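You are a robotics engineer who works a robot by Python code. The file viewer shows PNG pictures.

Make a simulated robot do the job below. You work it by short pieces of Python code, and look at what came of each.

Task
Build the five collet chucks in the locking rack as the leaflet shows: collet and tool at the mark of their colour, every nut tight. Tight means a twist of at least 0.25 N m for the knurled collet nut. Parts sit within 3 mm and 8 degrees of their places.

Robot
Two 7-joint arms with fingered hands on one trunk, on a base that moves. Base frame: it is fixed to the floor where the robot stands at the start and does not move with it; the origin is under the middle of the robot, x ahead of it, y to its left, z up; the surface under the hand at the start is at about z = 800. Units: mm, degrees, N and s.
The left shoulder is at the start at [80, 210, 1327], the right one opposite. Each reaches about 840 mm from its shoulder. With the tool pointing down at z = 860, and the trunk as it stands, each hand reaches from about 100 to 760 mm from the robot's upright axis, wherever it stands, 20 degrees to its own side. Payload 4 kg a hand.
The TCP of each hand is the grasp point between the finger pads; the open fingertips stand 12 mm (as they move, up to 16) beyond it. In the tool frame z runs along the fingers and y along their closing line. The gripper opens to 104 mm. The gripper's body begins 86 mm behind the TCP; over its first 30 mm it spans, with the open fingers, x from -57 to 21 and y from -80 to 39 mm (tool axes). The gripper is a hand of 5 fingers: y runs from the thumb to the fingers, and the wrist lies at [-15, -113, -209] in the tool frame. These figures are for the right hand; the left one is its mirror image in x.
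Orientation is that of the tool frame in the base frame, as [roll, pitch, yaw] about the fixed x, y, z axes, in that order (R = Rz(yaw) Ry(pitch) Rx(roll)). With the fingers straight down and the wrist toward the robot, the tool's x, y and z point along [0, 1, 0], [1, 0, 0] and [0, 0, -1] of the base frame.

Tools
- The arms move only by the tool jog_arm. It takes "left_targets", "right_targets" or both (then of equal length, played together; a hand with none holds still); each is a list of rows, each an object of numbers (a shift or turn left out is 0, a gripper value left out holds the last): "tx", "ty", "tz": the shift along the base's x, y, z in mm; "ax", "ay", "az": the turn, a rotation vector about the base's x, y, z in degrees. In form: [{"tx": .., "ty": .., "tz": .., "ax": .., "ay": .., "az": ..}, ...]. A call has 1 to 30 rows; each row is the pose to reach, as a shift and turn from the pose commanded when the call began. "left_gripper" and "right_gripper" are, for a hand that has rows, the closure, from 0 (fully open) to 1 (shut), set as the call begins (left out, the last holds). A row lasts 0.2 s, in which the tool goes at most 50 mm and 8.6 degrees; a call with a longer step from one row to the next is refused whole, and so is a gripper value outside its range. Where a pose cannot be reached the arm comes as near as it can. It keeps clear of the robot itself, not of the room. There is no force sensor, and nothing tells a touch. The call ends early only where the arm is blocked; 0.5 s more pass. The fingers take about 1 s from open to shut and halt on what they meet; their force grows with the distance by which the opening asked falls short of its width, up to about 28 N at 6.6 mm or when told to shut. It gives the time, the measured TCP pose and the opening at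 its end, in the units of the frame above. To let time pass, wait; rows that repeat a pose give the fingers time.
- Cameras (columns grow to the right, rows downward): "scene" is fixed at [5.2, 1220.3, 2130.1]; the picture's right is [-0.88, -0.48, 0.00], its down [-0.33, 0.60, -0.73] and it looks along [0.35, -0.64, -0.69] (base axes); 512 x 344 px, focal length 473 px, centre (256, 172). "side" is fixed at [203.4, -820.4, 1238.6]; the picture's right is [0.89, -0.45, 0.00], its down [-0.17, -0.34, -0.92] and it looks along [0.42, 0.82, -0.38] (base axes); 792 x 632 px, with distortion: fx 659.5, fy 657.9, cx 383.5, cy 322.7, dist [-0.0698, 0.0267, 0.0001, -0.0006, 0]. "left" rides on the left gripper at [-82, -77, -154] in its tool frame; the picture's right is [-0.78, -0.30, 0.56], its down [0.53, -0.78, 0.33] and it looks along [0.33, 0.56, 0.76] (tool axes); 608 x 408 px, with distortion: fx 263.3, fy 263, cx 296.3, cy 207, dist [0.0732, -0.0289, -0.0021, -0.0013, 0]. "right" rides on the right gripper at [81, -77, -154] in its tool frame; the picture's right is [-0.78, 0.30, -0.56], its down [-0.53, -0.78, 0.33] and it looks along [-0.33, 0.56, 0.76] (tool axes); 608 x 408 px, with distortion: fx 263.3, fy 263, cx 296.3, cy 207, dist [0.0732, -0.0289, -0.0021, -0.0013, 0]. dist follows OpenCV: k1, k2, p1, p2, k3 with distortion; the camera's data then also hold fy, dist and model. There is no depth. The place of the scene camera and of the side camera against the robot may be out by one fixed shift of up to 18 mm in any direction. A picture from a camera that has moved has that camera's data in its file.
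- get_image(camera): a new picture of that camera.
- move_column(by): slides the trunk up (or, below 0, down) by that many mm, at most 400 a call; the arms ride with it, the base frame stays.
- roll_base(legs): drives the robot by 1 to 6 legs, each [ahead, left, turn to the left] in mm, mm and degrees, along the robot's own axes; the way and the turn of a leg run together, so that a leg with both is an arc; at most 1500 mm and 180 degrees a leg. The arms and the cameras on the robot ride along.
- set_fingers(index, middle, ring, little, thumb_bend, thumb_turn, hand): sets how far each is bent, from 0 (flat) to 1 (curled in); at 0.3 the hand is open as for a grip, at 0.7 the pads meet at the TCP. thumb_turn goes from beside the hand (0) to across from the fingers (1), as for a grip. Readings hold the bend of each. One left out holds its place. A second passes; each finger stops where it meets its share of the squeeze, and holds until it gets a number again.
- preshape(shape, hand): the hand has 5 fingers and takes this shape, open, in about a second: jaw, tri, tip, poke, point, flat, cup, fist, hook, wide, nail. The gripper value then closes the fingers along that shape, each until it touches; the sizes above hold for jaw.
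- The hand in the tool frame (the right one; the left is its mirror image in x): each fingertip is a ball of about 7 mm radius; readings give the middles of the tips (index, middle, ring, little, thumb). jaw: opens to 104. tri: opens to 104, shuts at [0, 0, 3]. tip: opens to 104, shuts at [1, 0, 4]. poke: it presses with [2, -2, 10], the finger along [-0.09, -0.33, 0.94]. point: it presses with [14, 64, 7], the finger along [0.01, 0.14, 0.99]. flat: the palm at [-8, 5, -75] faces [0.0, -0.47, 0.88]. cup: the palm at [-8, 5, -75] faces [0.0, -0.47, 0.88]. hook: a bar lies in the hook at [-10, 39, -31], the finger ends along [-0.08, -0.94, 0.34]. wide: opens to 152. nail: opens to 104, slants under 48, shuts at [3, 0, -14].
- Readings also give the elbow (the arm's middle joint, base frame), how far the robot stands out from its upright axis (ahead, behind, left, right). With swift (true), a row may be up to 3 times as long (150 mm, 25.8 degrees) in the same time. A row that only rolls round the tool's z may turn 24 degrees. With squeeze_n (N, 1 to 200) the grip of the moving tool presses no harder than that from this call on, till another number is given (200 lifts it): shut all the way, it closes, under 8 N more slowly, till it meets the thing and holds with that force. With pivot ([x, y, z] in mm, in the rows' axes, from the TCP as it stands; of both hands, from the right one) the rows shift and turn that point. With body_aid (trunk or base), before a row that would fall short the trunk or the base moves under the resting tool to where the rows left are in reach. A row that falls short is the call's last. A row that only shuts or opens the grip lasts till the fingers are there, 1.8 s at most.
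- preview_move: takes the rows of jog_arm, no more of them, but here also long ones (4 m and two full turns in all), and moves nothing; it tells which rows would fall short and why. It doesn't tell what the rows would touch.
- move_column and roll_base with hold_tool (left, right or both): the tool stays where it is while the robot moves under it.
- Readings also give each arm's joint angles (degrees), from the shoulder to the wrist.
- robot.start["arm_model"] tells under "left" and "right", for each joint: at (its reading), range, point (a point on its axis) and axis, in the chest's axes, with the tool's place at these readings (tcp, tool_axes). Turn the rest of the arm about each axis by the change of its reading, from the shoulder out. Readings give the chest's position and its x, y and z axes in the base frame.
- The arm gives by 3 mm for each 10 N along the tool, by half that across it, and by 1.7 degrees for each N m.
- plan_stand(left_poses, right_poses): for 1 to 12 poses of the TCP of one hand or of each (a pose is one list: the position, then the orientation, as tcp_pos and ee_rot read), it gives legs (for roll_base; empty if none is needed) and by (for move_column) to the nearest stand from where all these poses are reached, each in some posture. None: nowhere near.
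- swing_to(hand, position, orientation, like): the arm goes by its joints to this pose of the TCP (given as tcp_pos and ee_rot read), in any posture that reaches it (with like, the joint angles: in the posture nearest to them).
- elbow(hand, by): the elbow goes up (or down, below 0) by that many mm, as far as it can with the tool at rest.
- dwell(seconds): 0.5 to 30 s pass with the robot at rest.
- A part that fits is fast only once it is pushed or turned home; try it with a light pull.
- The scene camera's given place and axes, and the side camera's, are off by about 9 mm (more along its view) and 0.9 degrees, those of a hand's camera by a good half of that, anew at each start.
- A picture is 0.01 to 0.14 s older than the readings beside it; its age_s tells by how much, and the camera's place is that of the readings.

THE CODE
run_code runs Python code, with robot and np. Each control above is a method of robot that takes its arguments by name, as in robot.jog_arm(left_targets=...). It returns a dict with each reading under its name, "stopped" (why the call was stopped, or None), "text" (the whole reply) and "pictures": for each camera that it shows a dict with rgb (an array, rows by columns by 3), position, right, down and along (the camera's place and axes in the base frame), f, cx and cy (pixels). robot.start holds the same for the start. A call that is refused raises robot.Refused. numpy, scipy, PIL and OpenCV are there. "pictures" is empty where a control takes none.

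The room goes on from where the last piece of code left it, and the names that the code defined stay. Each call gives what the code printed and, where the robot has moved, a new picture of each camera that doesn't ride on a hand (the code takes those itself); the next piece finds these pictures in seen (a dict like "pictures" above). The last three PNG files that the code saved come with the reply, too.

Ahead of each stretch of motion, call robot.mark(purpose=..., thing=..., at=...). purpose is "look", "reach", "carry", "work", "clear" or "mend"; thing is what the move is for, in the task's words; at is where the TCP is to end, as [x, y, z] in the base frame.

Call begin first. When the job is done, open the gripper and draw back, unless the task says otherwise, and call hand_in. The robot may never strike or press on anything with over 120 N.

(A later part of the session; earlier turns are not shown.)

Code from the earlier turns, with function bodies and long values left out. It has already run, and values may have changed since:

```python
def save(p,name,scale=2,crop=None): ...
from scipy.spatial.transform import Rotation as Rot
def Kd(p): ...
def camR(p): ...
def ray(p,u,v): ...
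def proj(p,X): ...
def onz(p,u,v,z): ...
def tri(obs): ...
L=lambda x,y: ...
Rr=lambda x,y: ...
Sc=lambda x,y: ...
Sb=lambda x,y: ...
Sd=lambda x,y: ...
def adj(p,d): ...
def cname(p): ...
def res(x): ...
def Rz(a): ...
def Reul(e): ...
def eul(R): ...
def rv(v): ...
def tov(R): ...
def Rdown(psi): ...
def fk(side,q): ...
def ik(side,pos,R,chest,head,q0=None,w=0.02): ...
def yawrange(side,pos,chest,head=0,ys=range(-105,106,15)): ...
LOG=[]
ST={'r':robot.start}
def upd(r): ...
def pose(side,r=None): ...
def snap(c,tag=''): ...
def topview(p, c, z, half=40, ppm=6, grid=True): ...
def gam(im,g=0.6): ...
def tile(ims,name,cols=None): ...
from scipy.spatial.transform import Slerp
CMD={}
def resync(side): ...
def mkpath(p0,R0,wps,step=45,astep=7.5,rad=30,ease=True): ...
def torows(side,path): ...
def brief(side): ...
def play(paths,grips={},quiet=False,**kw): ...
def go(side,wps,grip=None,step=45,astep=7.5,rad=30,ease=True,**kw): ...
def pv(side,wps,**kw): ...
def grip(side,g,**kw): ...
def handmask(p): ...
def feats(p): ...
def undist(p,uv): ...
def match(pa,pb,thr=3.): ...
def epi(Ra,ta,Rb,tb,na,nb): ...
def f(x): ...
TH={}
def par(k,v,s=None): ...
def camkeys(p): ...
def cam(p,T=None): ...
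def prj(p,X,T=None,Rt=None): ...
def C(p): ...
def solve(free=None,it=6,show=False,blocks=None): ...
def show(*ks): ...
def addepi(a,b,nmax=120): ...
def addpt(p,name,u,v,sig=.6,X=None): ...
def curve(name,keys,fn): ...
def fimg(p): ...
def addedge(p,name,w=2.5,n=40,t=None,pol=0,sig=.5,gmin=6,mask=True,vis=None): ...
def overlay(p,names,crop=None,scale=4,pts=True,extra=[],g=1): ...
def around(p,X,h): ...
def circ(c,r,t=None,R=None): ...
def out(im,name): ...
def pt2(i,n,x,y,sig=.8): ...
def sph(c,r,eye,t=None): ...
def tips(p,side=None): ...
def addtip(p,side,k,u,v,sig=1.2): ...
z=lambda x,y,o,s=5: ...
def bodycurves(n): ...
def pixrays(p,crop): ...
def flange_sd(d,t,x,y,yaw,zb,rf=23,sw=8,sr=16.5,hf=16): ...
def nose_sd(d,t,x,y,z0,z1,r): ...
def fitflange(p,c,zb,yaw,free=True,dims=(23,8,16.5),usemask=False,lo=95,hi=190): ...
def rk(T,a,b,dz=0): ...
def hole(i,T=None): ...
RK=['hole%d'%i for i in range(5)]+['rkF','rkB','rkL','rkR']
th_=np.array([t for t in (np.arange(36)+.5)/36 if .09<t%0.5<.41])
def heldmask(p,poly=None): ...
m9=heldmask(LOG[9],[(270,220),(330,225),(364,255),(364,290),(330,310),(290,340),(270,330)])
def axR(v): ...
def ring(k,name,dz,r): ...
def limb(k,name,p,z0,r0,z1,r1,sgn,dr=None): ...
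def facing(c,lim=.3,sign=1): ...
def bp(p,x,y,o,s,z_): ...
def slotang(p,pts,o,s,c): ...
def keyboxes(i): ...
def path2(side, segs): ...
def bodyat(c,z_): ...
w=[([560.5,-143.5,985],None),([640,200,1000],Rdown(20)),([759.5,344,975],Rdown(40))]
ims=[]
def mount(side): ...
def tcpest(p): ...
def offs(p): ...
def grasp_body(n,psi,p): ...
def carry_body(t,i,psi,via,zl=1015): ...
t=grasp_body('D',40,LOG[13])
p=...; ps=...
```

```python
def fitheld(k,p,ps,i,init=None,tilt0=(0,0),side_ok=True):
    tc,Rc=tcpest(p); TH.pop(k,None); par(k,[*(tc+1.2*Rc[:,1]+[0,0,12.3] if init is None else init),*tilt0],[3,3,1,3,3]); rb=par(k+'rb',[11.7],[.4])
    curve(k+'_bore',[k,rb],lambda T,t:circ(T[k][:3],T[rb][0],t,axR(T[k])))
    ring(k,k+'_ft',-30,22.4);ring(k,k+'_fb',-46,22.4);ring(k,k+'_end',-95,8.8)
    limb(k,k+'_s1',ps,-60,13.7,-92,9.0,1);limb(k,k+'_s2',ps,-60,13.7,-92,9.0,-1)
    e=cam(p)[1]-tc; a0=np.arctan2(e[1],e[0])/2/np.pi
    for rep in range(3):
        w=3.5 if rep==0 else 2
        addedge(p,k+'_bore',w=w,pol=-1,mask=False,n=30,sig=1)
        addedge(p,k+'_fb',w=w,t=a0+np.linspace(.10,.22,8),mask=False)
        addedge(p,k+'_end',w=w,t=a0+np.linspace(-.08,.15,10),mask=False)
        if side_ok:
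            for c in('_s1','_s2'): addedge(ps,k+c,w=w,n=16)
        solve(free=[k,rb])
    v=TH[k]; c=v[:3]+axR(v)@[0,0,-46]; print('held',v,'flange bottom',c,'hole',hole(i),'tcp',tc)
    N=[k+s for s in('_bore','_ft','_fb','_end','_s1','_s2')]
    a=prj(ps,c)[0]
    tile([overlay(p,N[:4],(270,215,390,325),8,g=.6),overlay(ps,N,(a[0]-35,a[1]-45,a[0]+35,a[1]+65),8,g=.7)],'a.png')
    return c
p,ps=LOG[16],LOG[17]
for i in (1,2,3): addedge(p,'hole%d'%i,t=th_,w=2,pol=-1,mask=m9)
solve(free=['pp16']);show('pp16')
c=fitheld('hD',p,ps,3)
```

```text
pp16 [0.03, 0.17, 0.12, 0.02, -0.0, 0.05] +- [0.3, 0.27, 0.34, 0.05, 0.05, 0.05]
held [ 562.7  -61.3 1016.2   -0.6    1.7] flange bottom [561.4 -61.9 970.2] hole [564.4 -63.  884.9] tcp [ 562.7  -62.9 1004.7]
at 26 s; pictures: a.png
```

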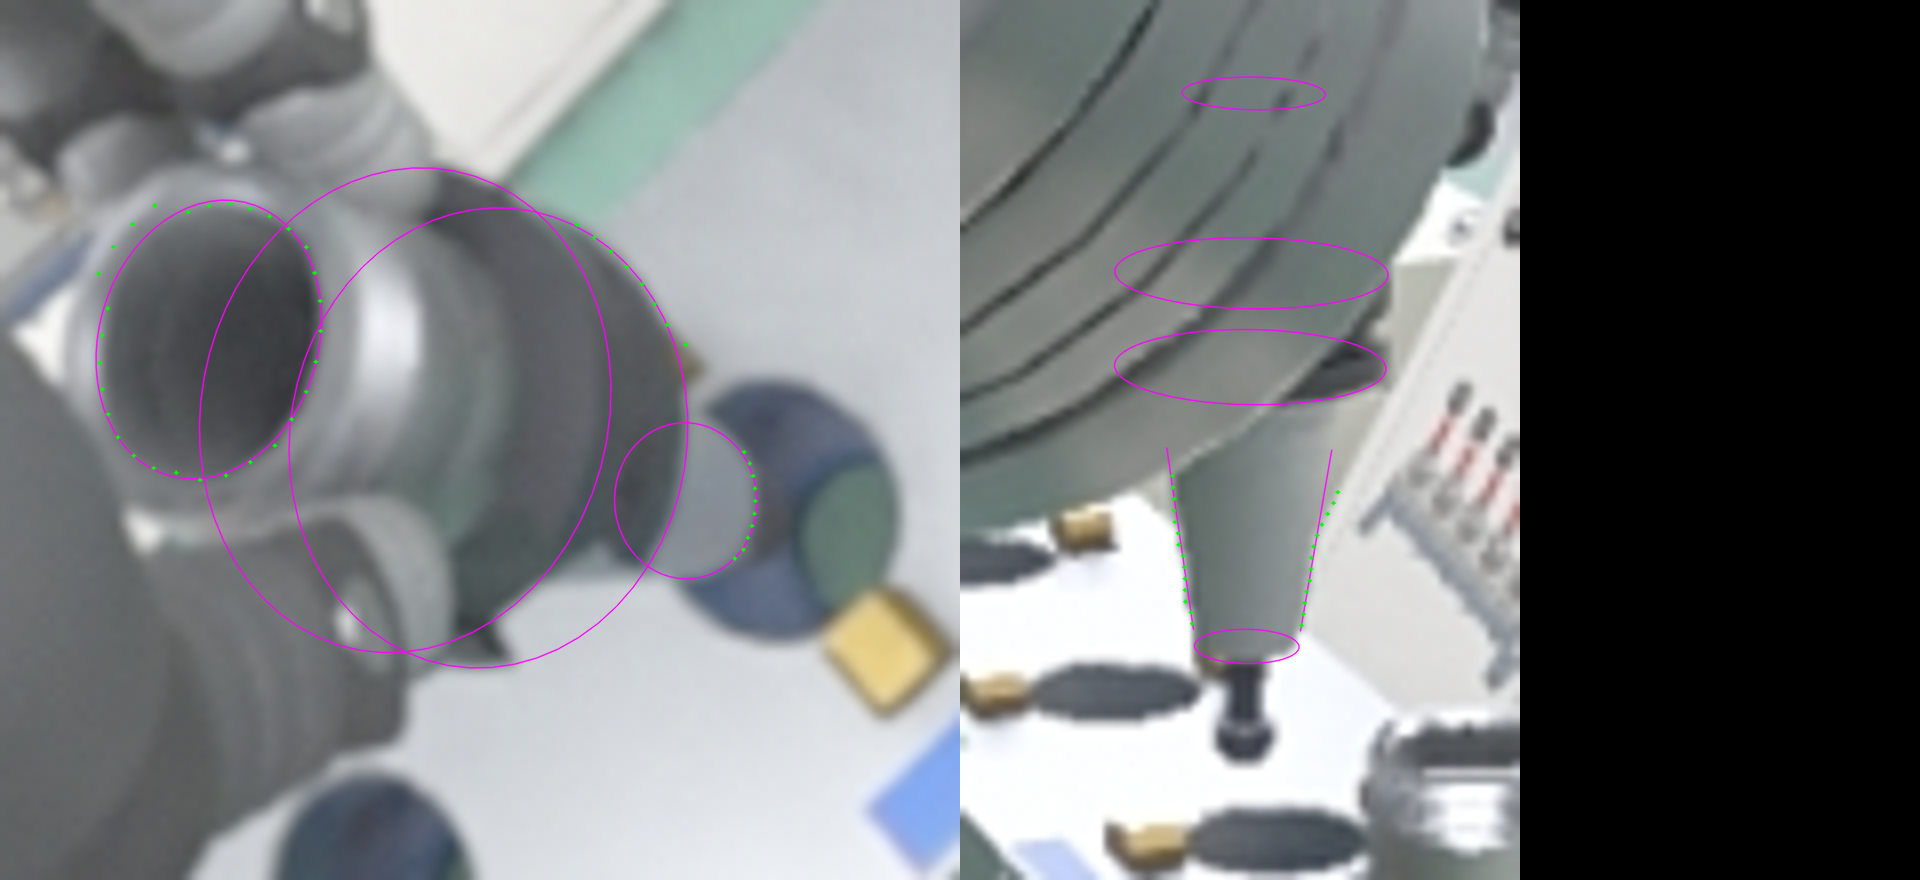

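```python
def slotang(p,pts,o,s,c):
    q=[bp(p,x,y,o,s,c[2]) for x,y in pts]; an=[np.degrees(np.arctan2(*(a-c)[1::-1]))%360-180 for a in q]
    print('corners',np.round(an,1),'radii',[float(round(np.linalg.norm((a-c)[:2]),1)) for a in q],'slot',np.mean(an).round(1)); return np.mean(an)
def corrected(side,cur,tgt,dR):
    # commanded pose that brings the held point 'cur' to 'tgt' while turning by dR
    p,R=CMD[side]; return np.array(tgt)+dR@(p-cur),dR@R
def place_body(k,i,slot,p):
    v=TH[k]; c=v[:3]+axR(v)@[0,0,-46]; dR=Rz(-3.75-slot)@axR(v).T
    e,R=corrected('left',c,hole(i)+[0,0,-1.2],dR)
    r=play({'left':path2('left',[([(e+[0,0,67],R)],19,7),([(e+[0,0,19],R)],24,7),([(e,R)],7,7)])});print(r['left_fingertips'])
    p=snap('left','in');ps=snap('side','in');print(p['id'],ps['id']); a=prj(ps,hole(i))[0]
    tile([overlay(p,[],(250,190,390,330),5,extra=bodyat(hole(i),884.9),g=.7),overlay(ps,[],(a[0]-43,a[1]-62,a[0]+44,a[1]+25),8,extra=bodyat(hole(i),884.9),g=.7)],'a.png')
s=slotang(p,[(516,666),(640,573)],(270,215),8,c)
if abs(s+3.75)<12: place_body('hD',3,s,p)
```

```text
corners [-33.7   6.4] radii [22.5, 21.8] slot -13.7
left t 28.0 pos [566.5 -66.  926.8] rot [178.2, -0.9, 79.2] err [-1.3 -1.5 10.3] [-0.4 -0.4 -0.3] open 17.7 elbow [302.2, 209.8, 1030.6] q [-18.6, 9.8, -38.6, 98.8, -22.3, -79.8, 45.8]
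[[-8.1, 16.0, 5.4], [8.5, 16.1, 3.2], [24.6, -3.6, -65.0], [36.8, -5.8, -71.8], [-1.5, -20.6, 2.9]]
18 19
at 28 s; pictures: scene, side, a.png
```

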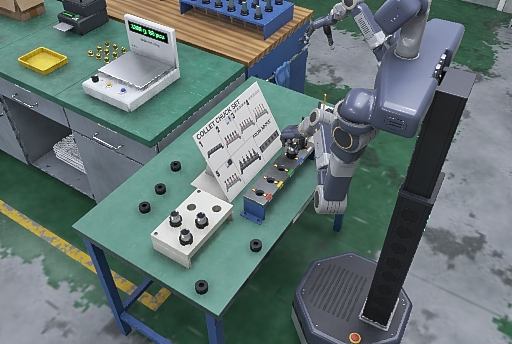

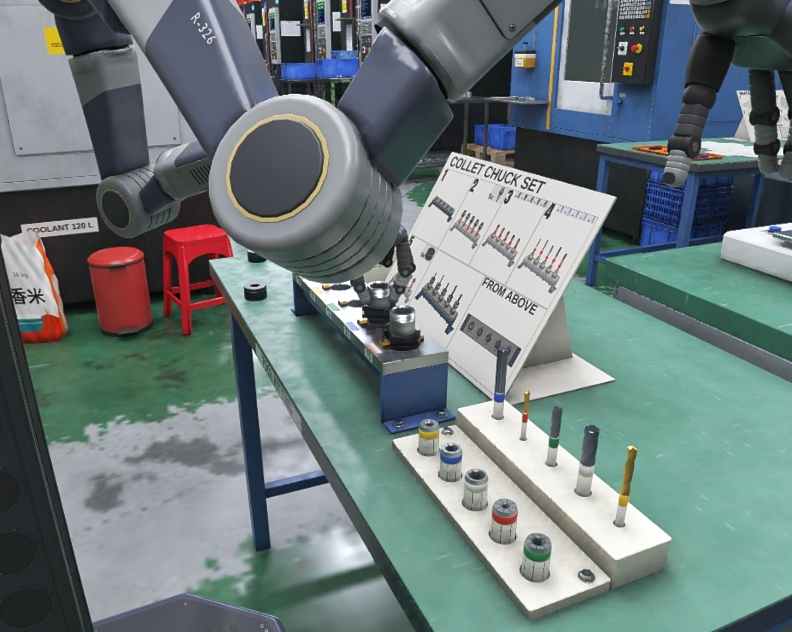

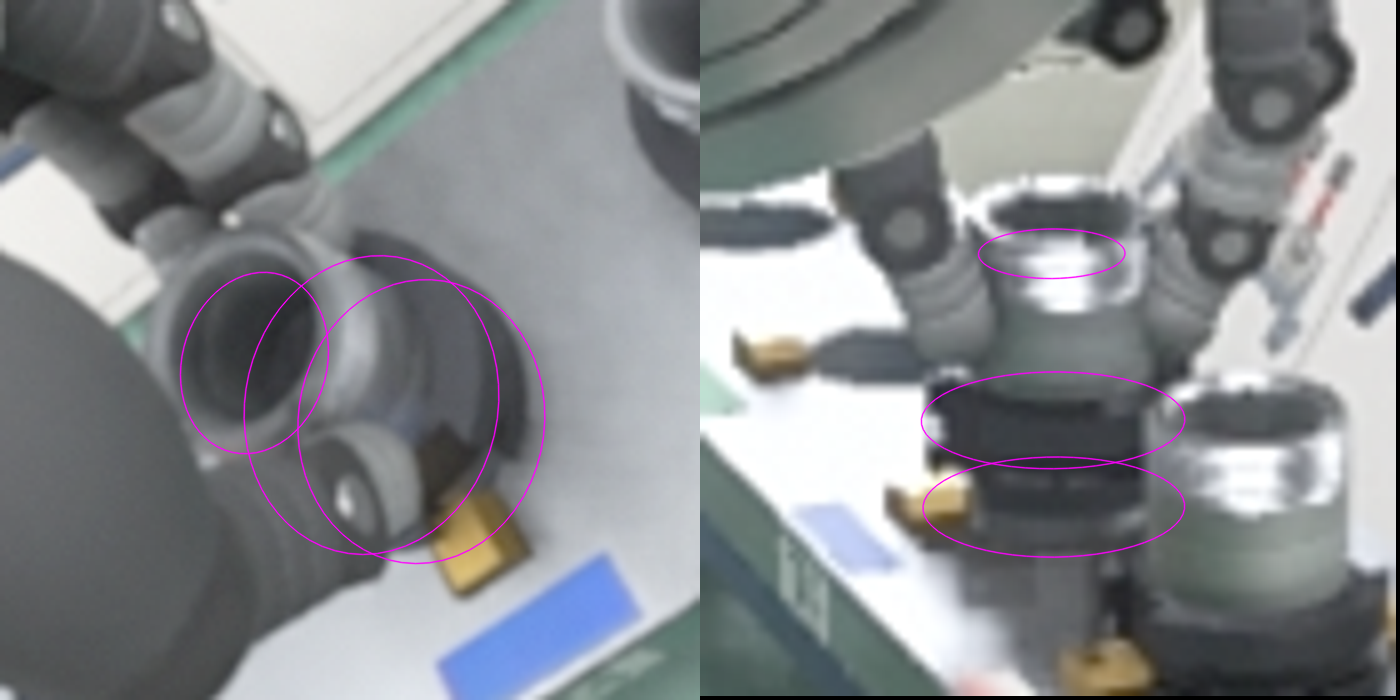

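```python
p=LOG[18];c=hole(3)+[0.5,-0.5,6.8]
def slotlines(c,a,z0=0):
    R=Rz(a); return [np.array([[-18,7.8,z],[-21.1,7.8,z],[-21.1,7.8,z+3],[-18,7.8,z+3]])@R.T+c for z in (0,)]+[np.array([[-21.1,7.8,z],[-18,7.8,z],[-18,-7.8,z],[-21.1,-7.8,z]])@R.T+c for z in (0,16)]+[circ(c,22.5),circ(c+[0,0,16],22.5),circ(c+[0,0,46],12.3)]
tile([overlay(p,[],(300,250,375,320),10,g=.5),overlay(p,[],(300,250,375,320),10,extra=slotlines(c,7),g=.5)],'a.png')
```

```text
at 28 s; pictures: a.png
```

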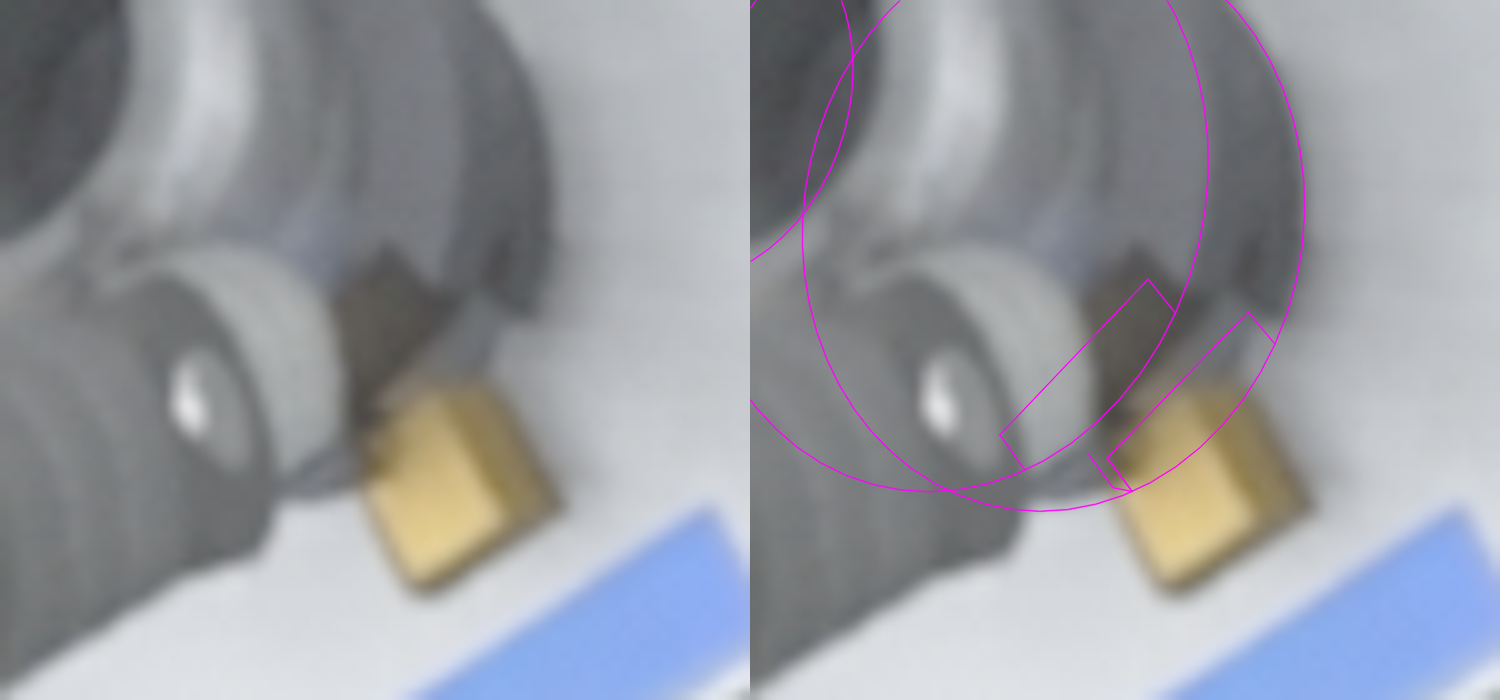

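```python
robot.mark(purpose='mend',thing='chuck body',at=[566,-65,919])
e,R=CMD['left']; R2=Rz(-15.5)@Rdown(-10.5); e2=e+[-0.5,1,0]
r=play({'left':[(e+[0,0,7],R),(e2+[0,0,7],Rz(-5)@Rdown(-10.5)),(e2+[0,0,7],Rz(-10)@Rdown(-10.5)),(e2+[0,0,6],R2),(e2+[0,0,3],R2),(e2,R2)]});print(r['left_fingertips'])
def checkin(i):
    p=snap('left','in');ps=snap('side','in');print(p['id'],ps['id']); a=prj(ps,hole(i))[0]
    tile([overlay(p,[],(250,190,390,330),5,extra=bodyat(hole(i),884.9),g=.7),overlay(ps,[],(a[0]-43,a[1]-62,a[0]+44,a[1]+25),8,extra=bodyat(hole(i),884.9),g=.7)],'a.png')
checkin(3)
```

```text
left t 29.7 pos [567.9 -63.8 922.5] rot [179.6, 0.2, 64.2] err [ 0.6 -0.3  6. ] [-0.4 -0.3  0.2] open 17.6 elbow [289.3, 219.2, 1026.9] q [-12.8, 6.5, -36.0, 101.3, -10.8, -71.9, 24.1]
[[-8.1, 16.0, 5.4], [10.3, 17.1, 4.4], [24.6, -3.6, -65.0], [36.8, -5.8, -71.8], [0.2, -19.9, 2.3]]
20 21
at 30 s; pictures: scene, side, a.png
```

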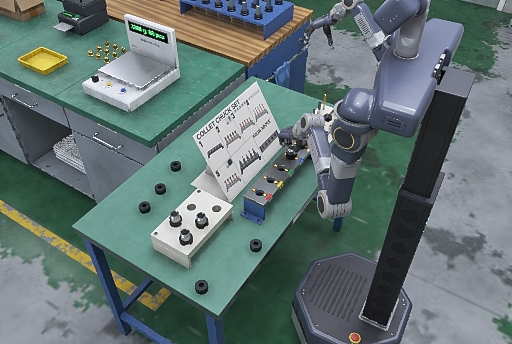

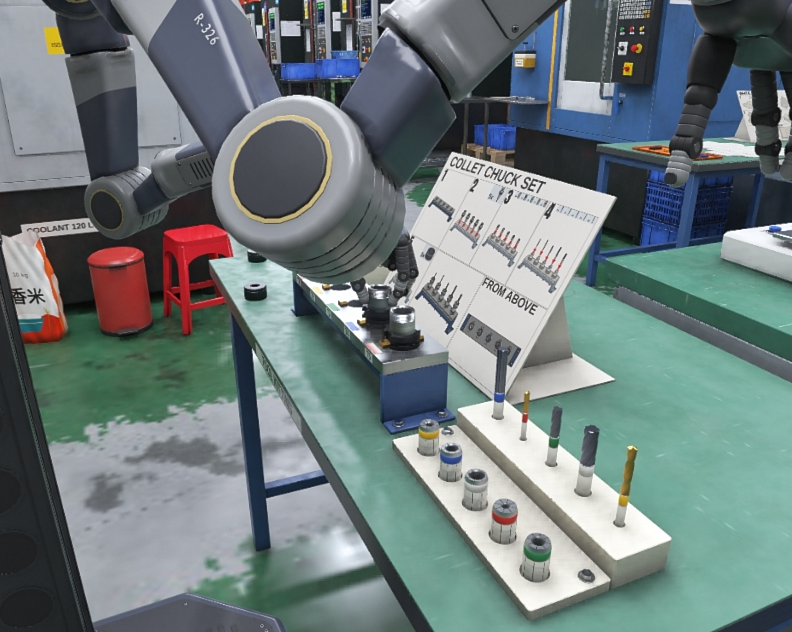

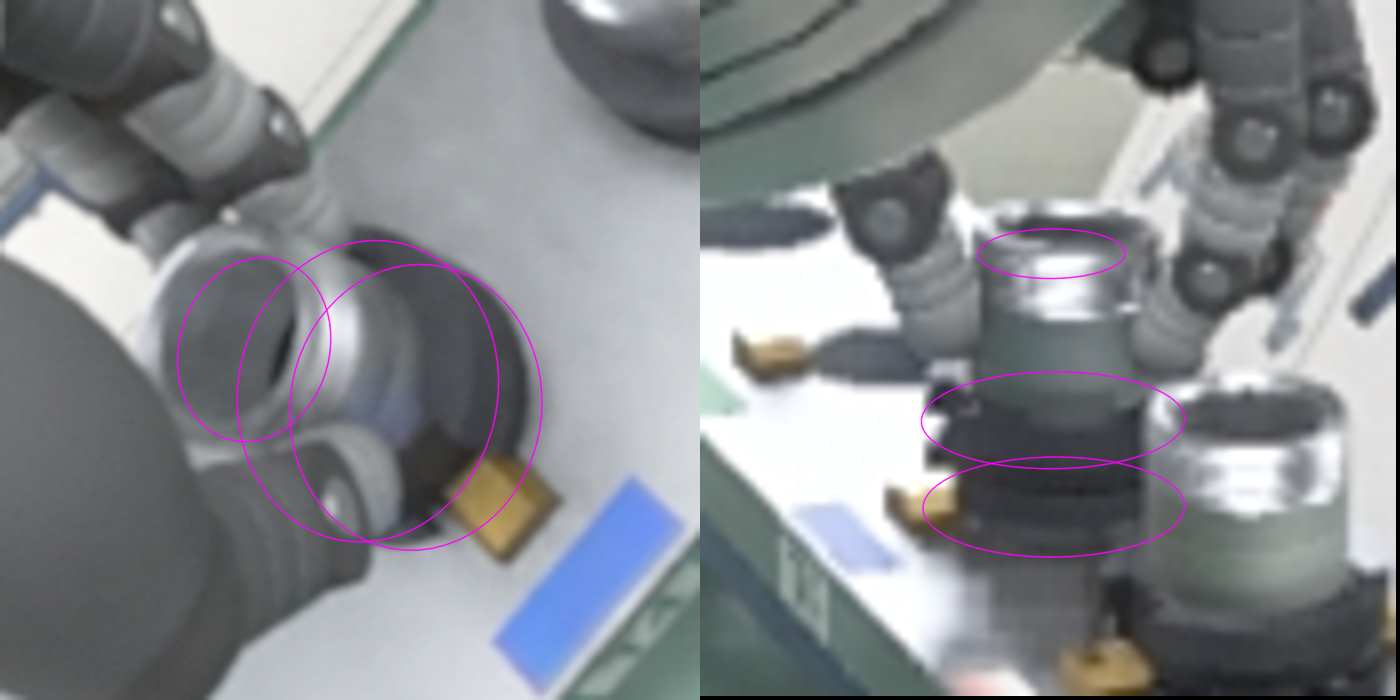

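```python
p,ps=LOG[20],LOG[21];k='hD2';TH.pop(k,None);par(k,[566.5,-62,935,-1,2],[3,3,3,4,4])
ring(k,k+'_bore',0,12.0);ring(k,k+'_top',-1,15.3);ring(k,k+'_ft',-30,22.4);ring(k,k+'_fb',-46,22.4)
limb(k,k+'_n1',ps,-3,15.2,-28,15.2,1);limb(k,k+'_n2',ps,-3,15.2,-28,15.2,-1)
e=cam(p)[1]-TH[k][:3];a0=np.arctan2(e[1],e[0])/2/np.pi
for rep in range(3):
    addedge(p,k+'_bore',w=2.5,pol=-1,mask=False,n=30,sig=1); addedge(p,k+'_fb',w=2.5,t=a0+np.linspace(.05,.22,10),mask=False);addedge(p,k+'_ft',w=2.5,t=a0+np.linspace(.26,.32,5),mask=False)
    addedge(ps,k+'_bore',w=1.5,pol=-1,n=20,sig=.7)
    solve(free=[k])
v=TH[k];c=v[:3]+axR(v)@[0,0,-46];print(v,c,hole(3),tcpest(p)[0],CMD['left'][0])
N=[k+s for s in('_bore','_top','_ft','_fb')];a=prj(ps,hole(3))[0]
tile([overlay(p,N,(270,215,380,320),8,g=.5,extra=slotlines(c,-4)[1:3]),overlay(ps,N,(a[0]-30,a[1]-50,a[0]+30,a[1]+20),12,g=.6)],'a.png')
```

```text
[567.3 -62.9 934.3  -1.    2.5] [565.3 -63.7 888.3] [564.4 -63.  884.9] [567.  -64.  922.8] [567.3 -63.5 916.5]
at 30 s; pictures: a.png
```

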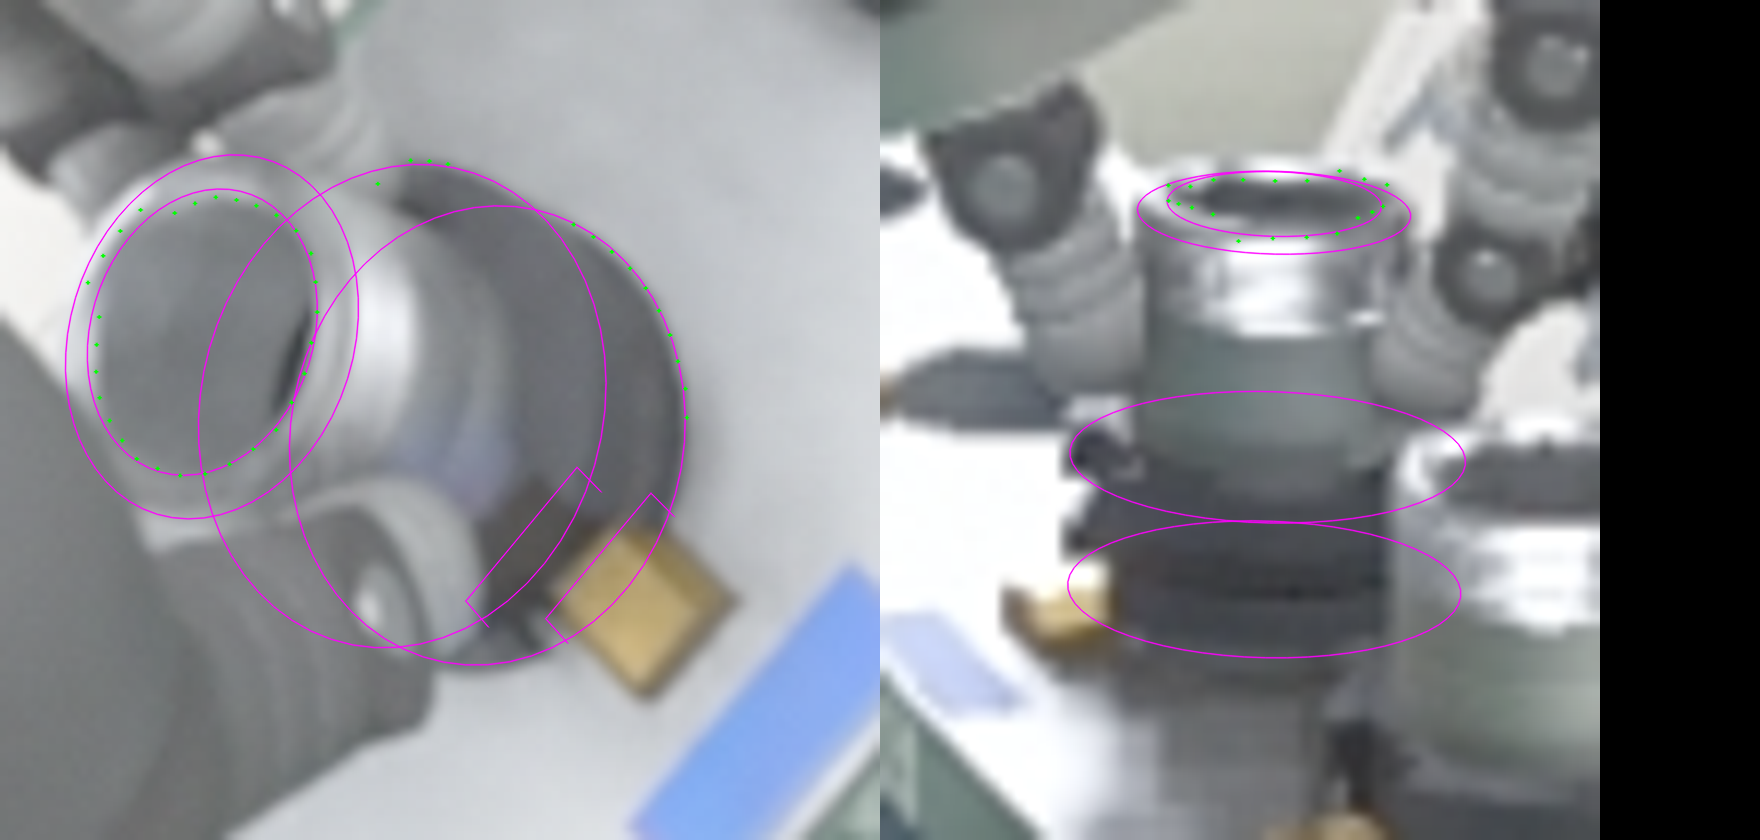

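```python
e,R=CMD['left']; e2=e+[-3.2,0.6,0]; R2=Rz(5)@R
r=play({'left':[((e+e2)/2+[0,0,4],Rz(1)@R),(e2+[0,0,4.5],Rz(3)@R),(e2+[0,0,3],R2),(e2+[0,0,.5],R2)]});print(r['left_fingertips'])
checkin(3)
```

```text
left t 30.9 pos [563.4 -62.3 924.1] rot [179.4, 0.1, 69.1] err [-0.7  0.6  7.1] [-0.3 -0.5  0.1] open 17.9 elbow [288.2, 217.8, 1026.8] q [-14.4, 6.5, -36.7, 101.3, -15.0, -73.8, 31.1]
[[-11.4, 15.5, 4.6], [9.2, 19.0, 3.6], [24.6, -3.6, -65.0], [36.8, -5.8, -71.8], [1.5, -19.3, 2.0]]
22 23
at 31 s; pictures: scene, side, a.png
```

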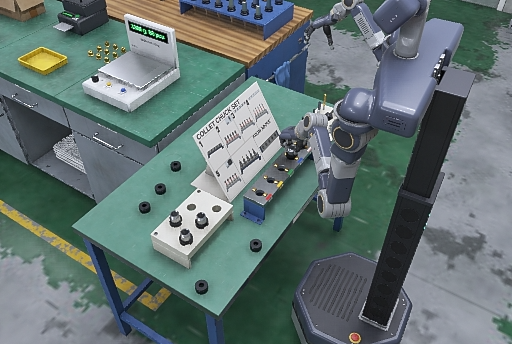

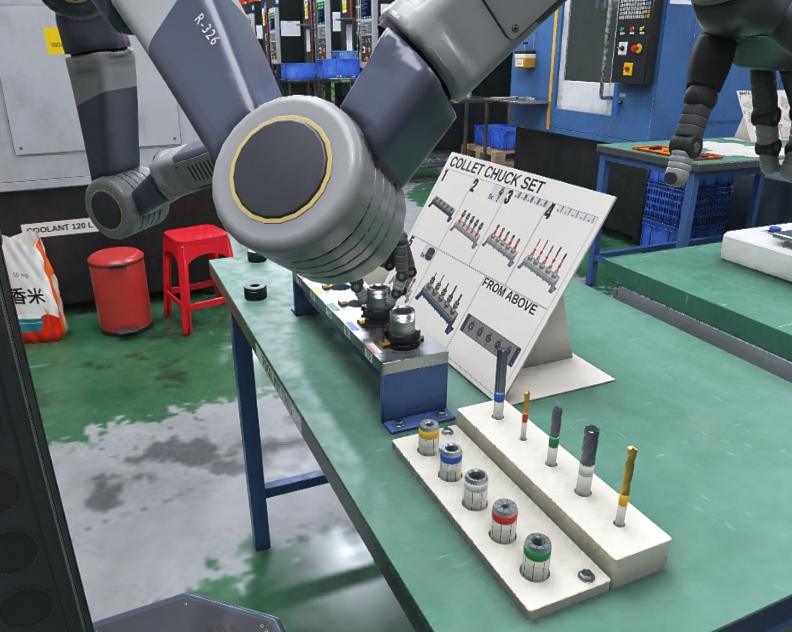

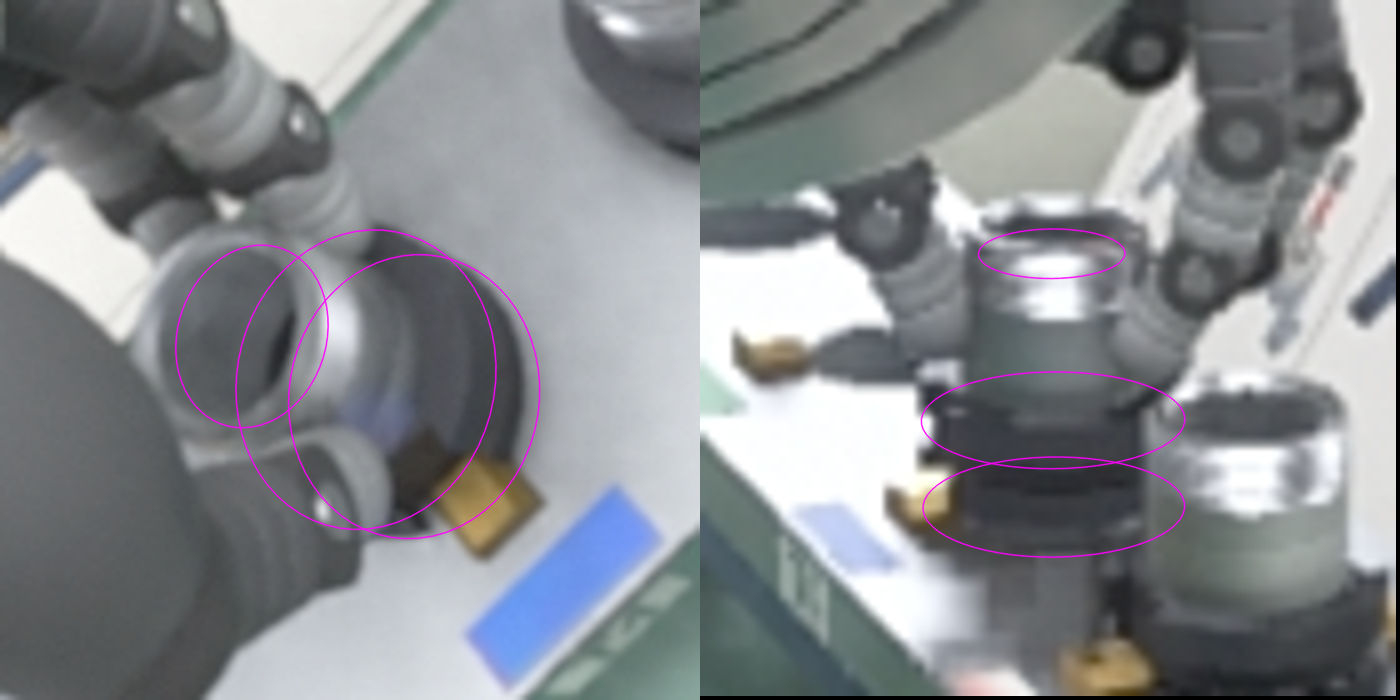

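```python
p=LOG[22];c=hole(3)+[0,0,4]
tile([overlay(p,[],(300,245,375,315),9,g=.5),overlay(p,[],(300,245,375,315),9,extra=slotlines(c,-12)[1:]+keyboxes(3)[:2],g=.5),overlay(LOG[11],[],(300,245,375,315),9,g=.5),overlay(LOG[11],[],(300,245,375,315),9,extra=slotlines(hole(4),-3.75)[1:]+keyboxes(4)[:2],g=.5)],'a.png',2)
```

```text
at 31 s; pictures: a.png
```

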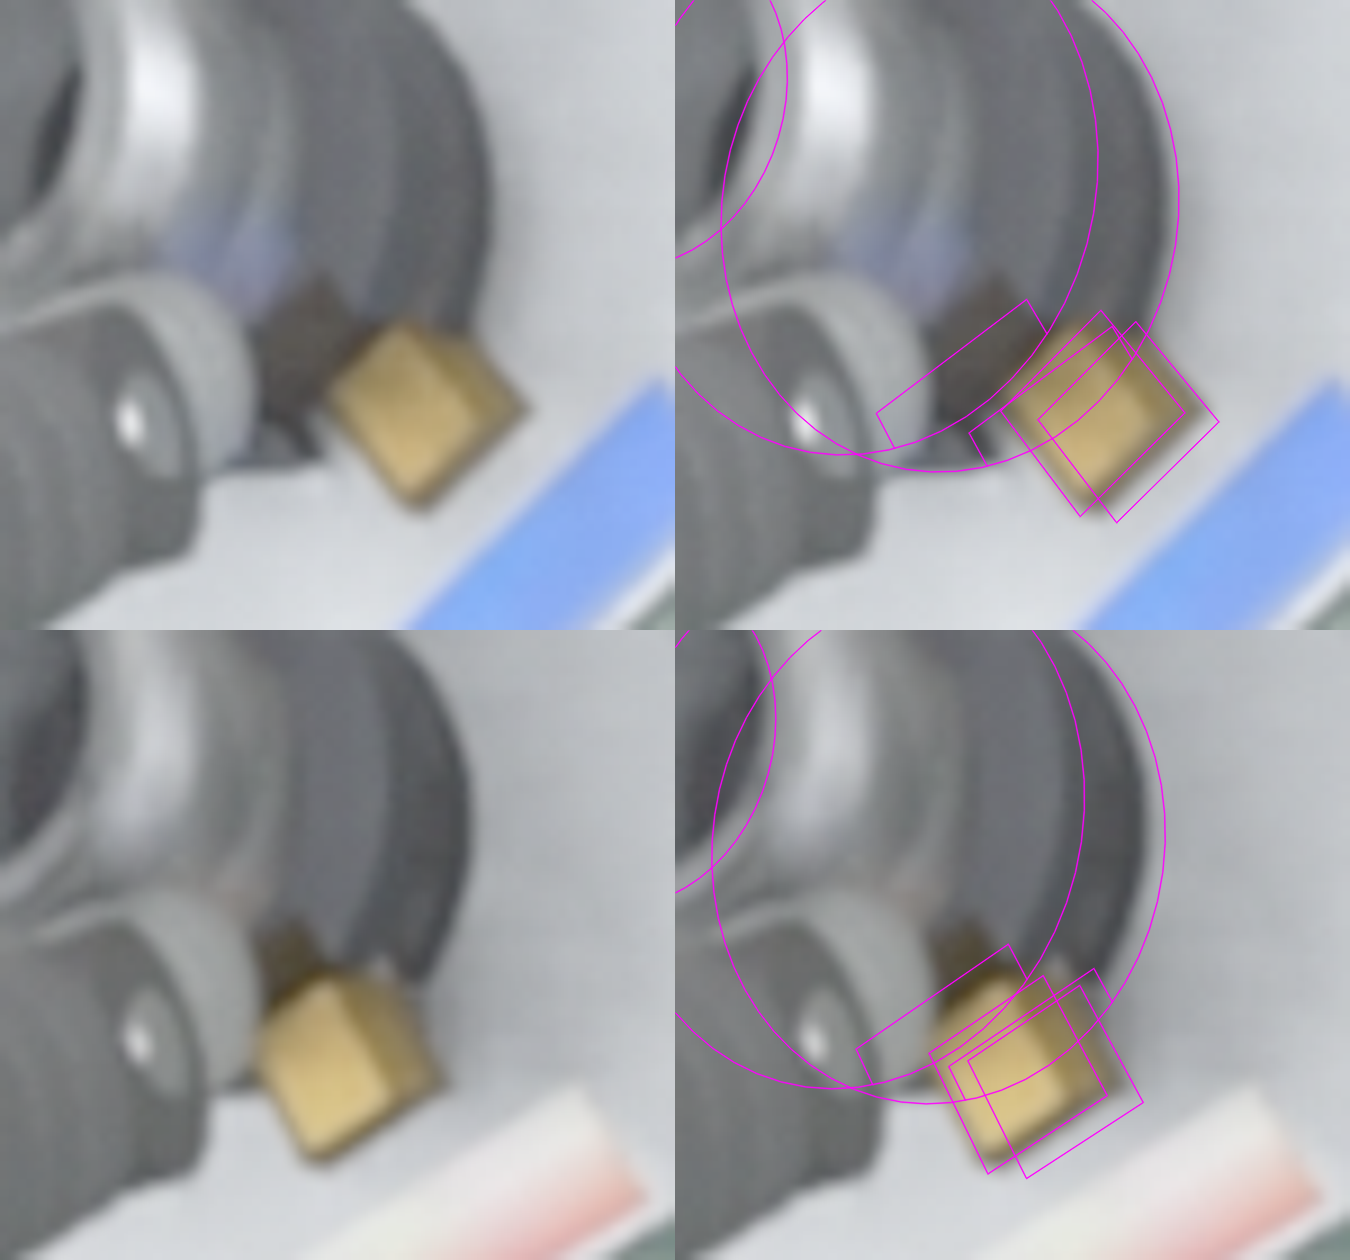

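```python
e,R=CMD['left']
r=play({'left':[(e+[0,0,4],Rz(2)@R),(e+[0,0,4],Rz(4.5)@R),(e+[0,0,3],Rz(7)@R),(e+[0,0,1],Rz(8)@R),(e+[0,0,-.5],Rz(8)@R)]});print(r['left_fingertips'])
checkin(3)
```

```text
left t 32.0 pos [563.1 -64.8 920.1] rot [179.6, 0.4, 76.8] err [-1.  -1.9  3.6] [-0.5 -0.3 -0.2] open 18.0 elbow [294.3, 212.0, 1029.3] q [-17.1, 7.7, -37.6, 99.8, -19.9, -77.1, 41.8]
[[-8.6, 14.5, 3.8], [9.2, 19.0, 3.6], [24.6, -3.6, -65.0], [36.8, -5.8, -71.8], [3.0, -20.2, 2.0]]
24 25
at 32 s; pictures: scene, side, a.png
```

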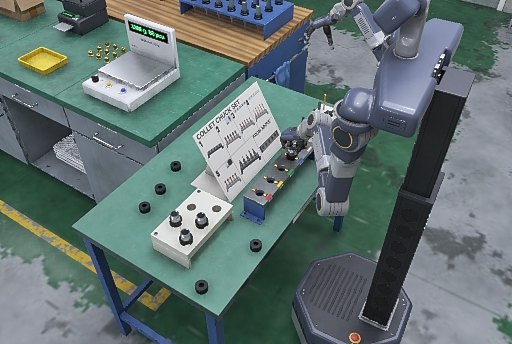

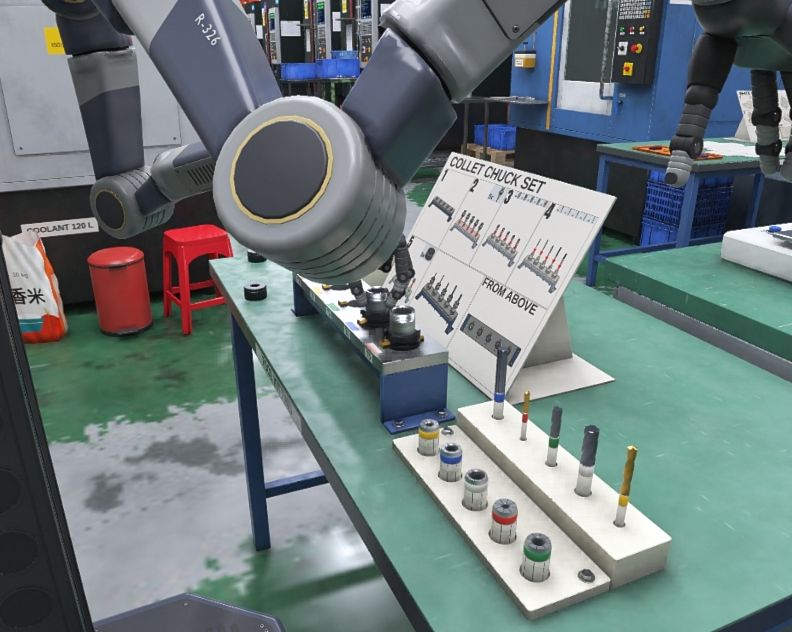

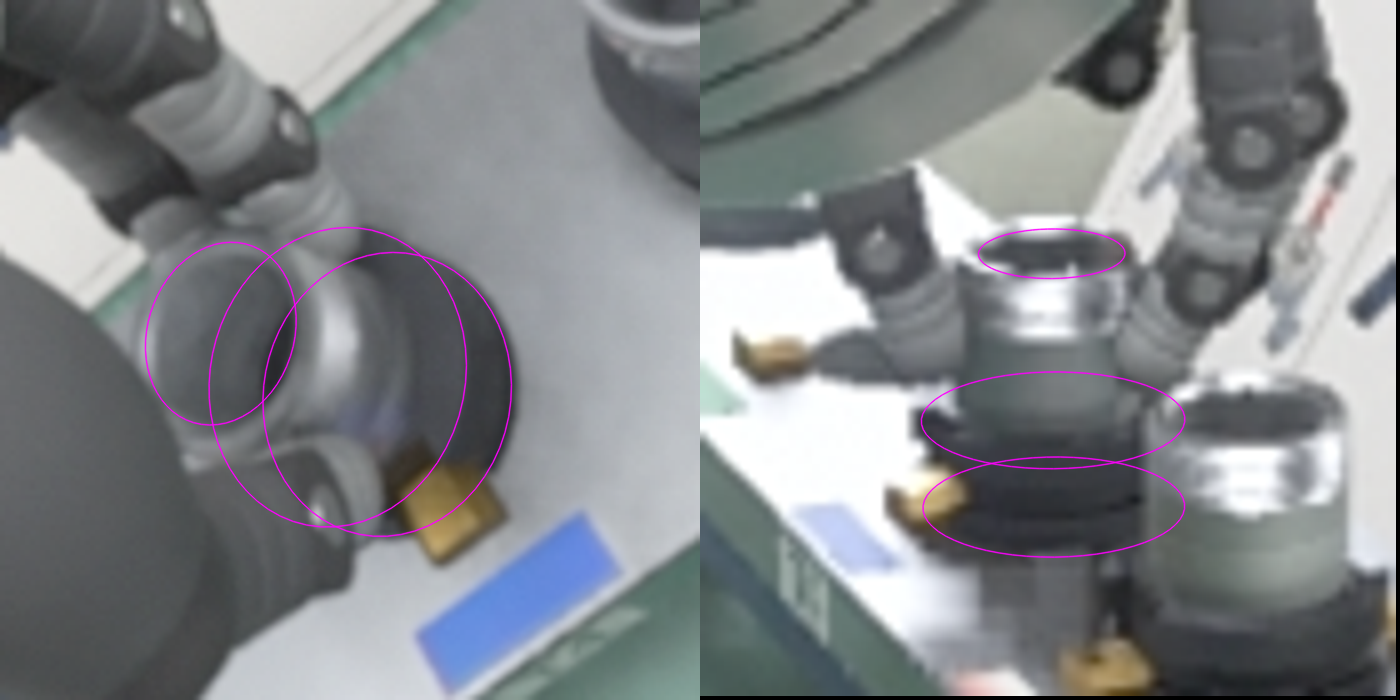

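```python
def release_to(n,psi,via):
    e,R=CMD['left']
    robot.mark(purpose='clear',thing='chuck body',at=[e[0],e[1],975])
    grip('left',0.45,quiet=True)
    b=TH['b'+n]; robot.mark(purpose='reach',thing='chuck body',at=[b[0],b[1],912])
    R1=Rdown(psi); Rm=Slerp([0,1],Rot.from_matrix(np.array([R,R1])))(.55).as_matrix()
    go('left',[([e[0],e[1],980],None),(via,Rm),(np.array([b[0]+1,b[1],970])-1.3*R1[:,1],R1)],rad=30)
    p=snap('left',n+' hover');print(p['id'])
    for rep in range(2):
        addedge(p,'b%s_bore'%n,w=2,n=24,pol=-1,mask=False); solve(it=3,free=['b'+n,'pp%d'%p['id']])
    show('b'+n,'pp%d'%p['id'])
    x,im=fitflange(p,TH['b'+n][:2],TH['bd'][0]-46,TH['b'+n][2],dims=(22.5,7.8,18.2),lo=70,hi=160); print(n,x,offs(p))
    tile([overlay(p,['b'+n+s for s in('_bore','_ft','_fb')],(290,220,400,320),8,extra=slotlines(np.array([*TH['b'+n][:2],879.3]),x[2])[1:3],g=.7),im],'b.png')
    return p,x[2]
TH['bE'][2]=32;TH['bB'][2]=-19;TH['bC'][2]=-43
p,sl=release_to('E',25,[650,230,990])
```

```text
left t 37.4 pos [762.8 429.4 970.2] rot [179.9, 0.0, 114.7] err [-3.6 -0.1  0.2] [ 0.  -0.1 -0.3] open 57.0 elbow [395.0, 279.8, 1064.3] q [27.1, 33.4, -2.1, 75.3, 1.5, -71.4, -0.3]
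26
bE [766.54, 430.01, 32.0] +- [0.15, 0.16, 20.0]
pp26 [0.21, 0.09, 0.4, 0.02, -0.02, -0.0] +- [0.28, 0.32, 0.46, 0.06, 0.06, 0.06]
E [766.9 430.4  30.4  22.5   7.3] [-3.5 -0.   0.6]
at 37 s; pictures: scene, side, b.png
```

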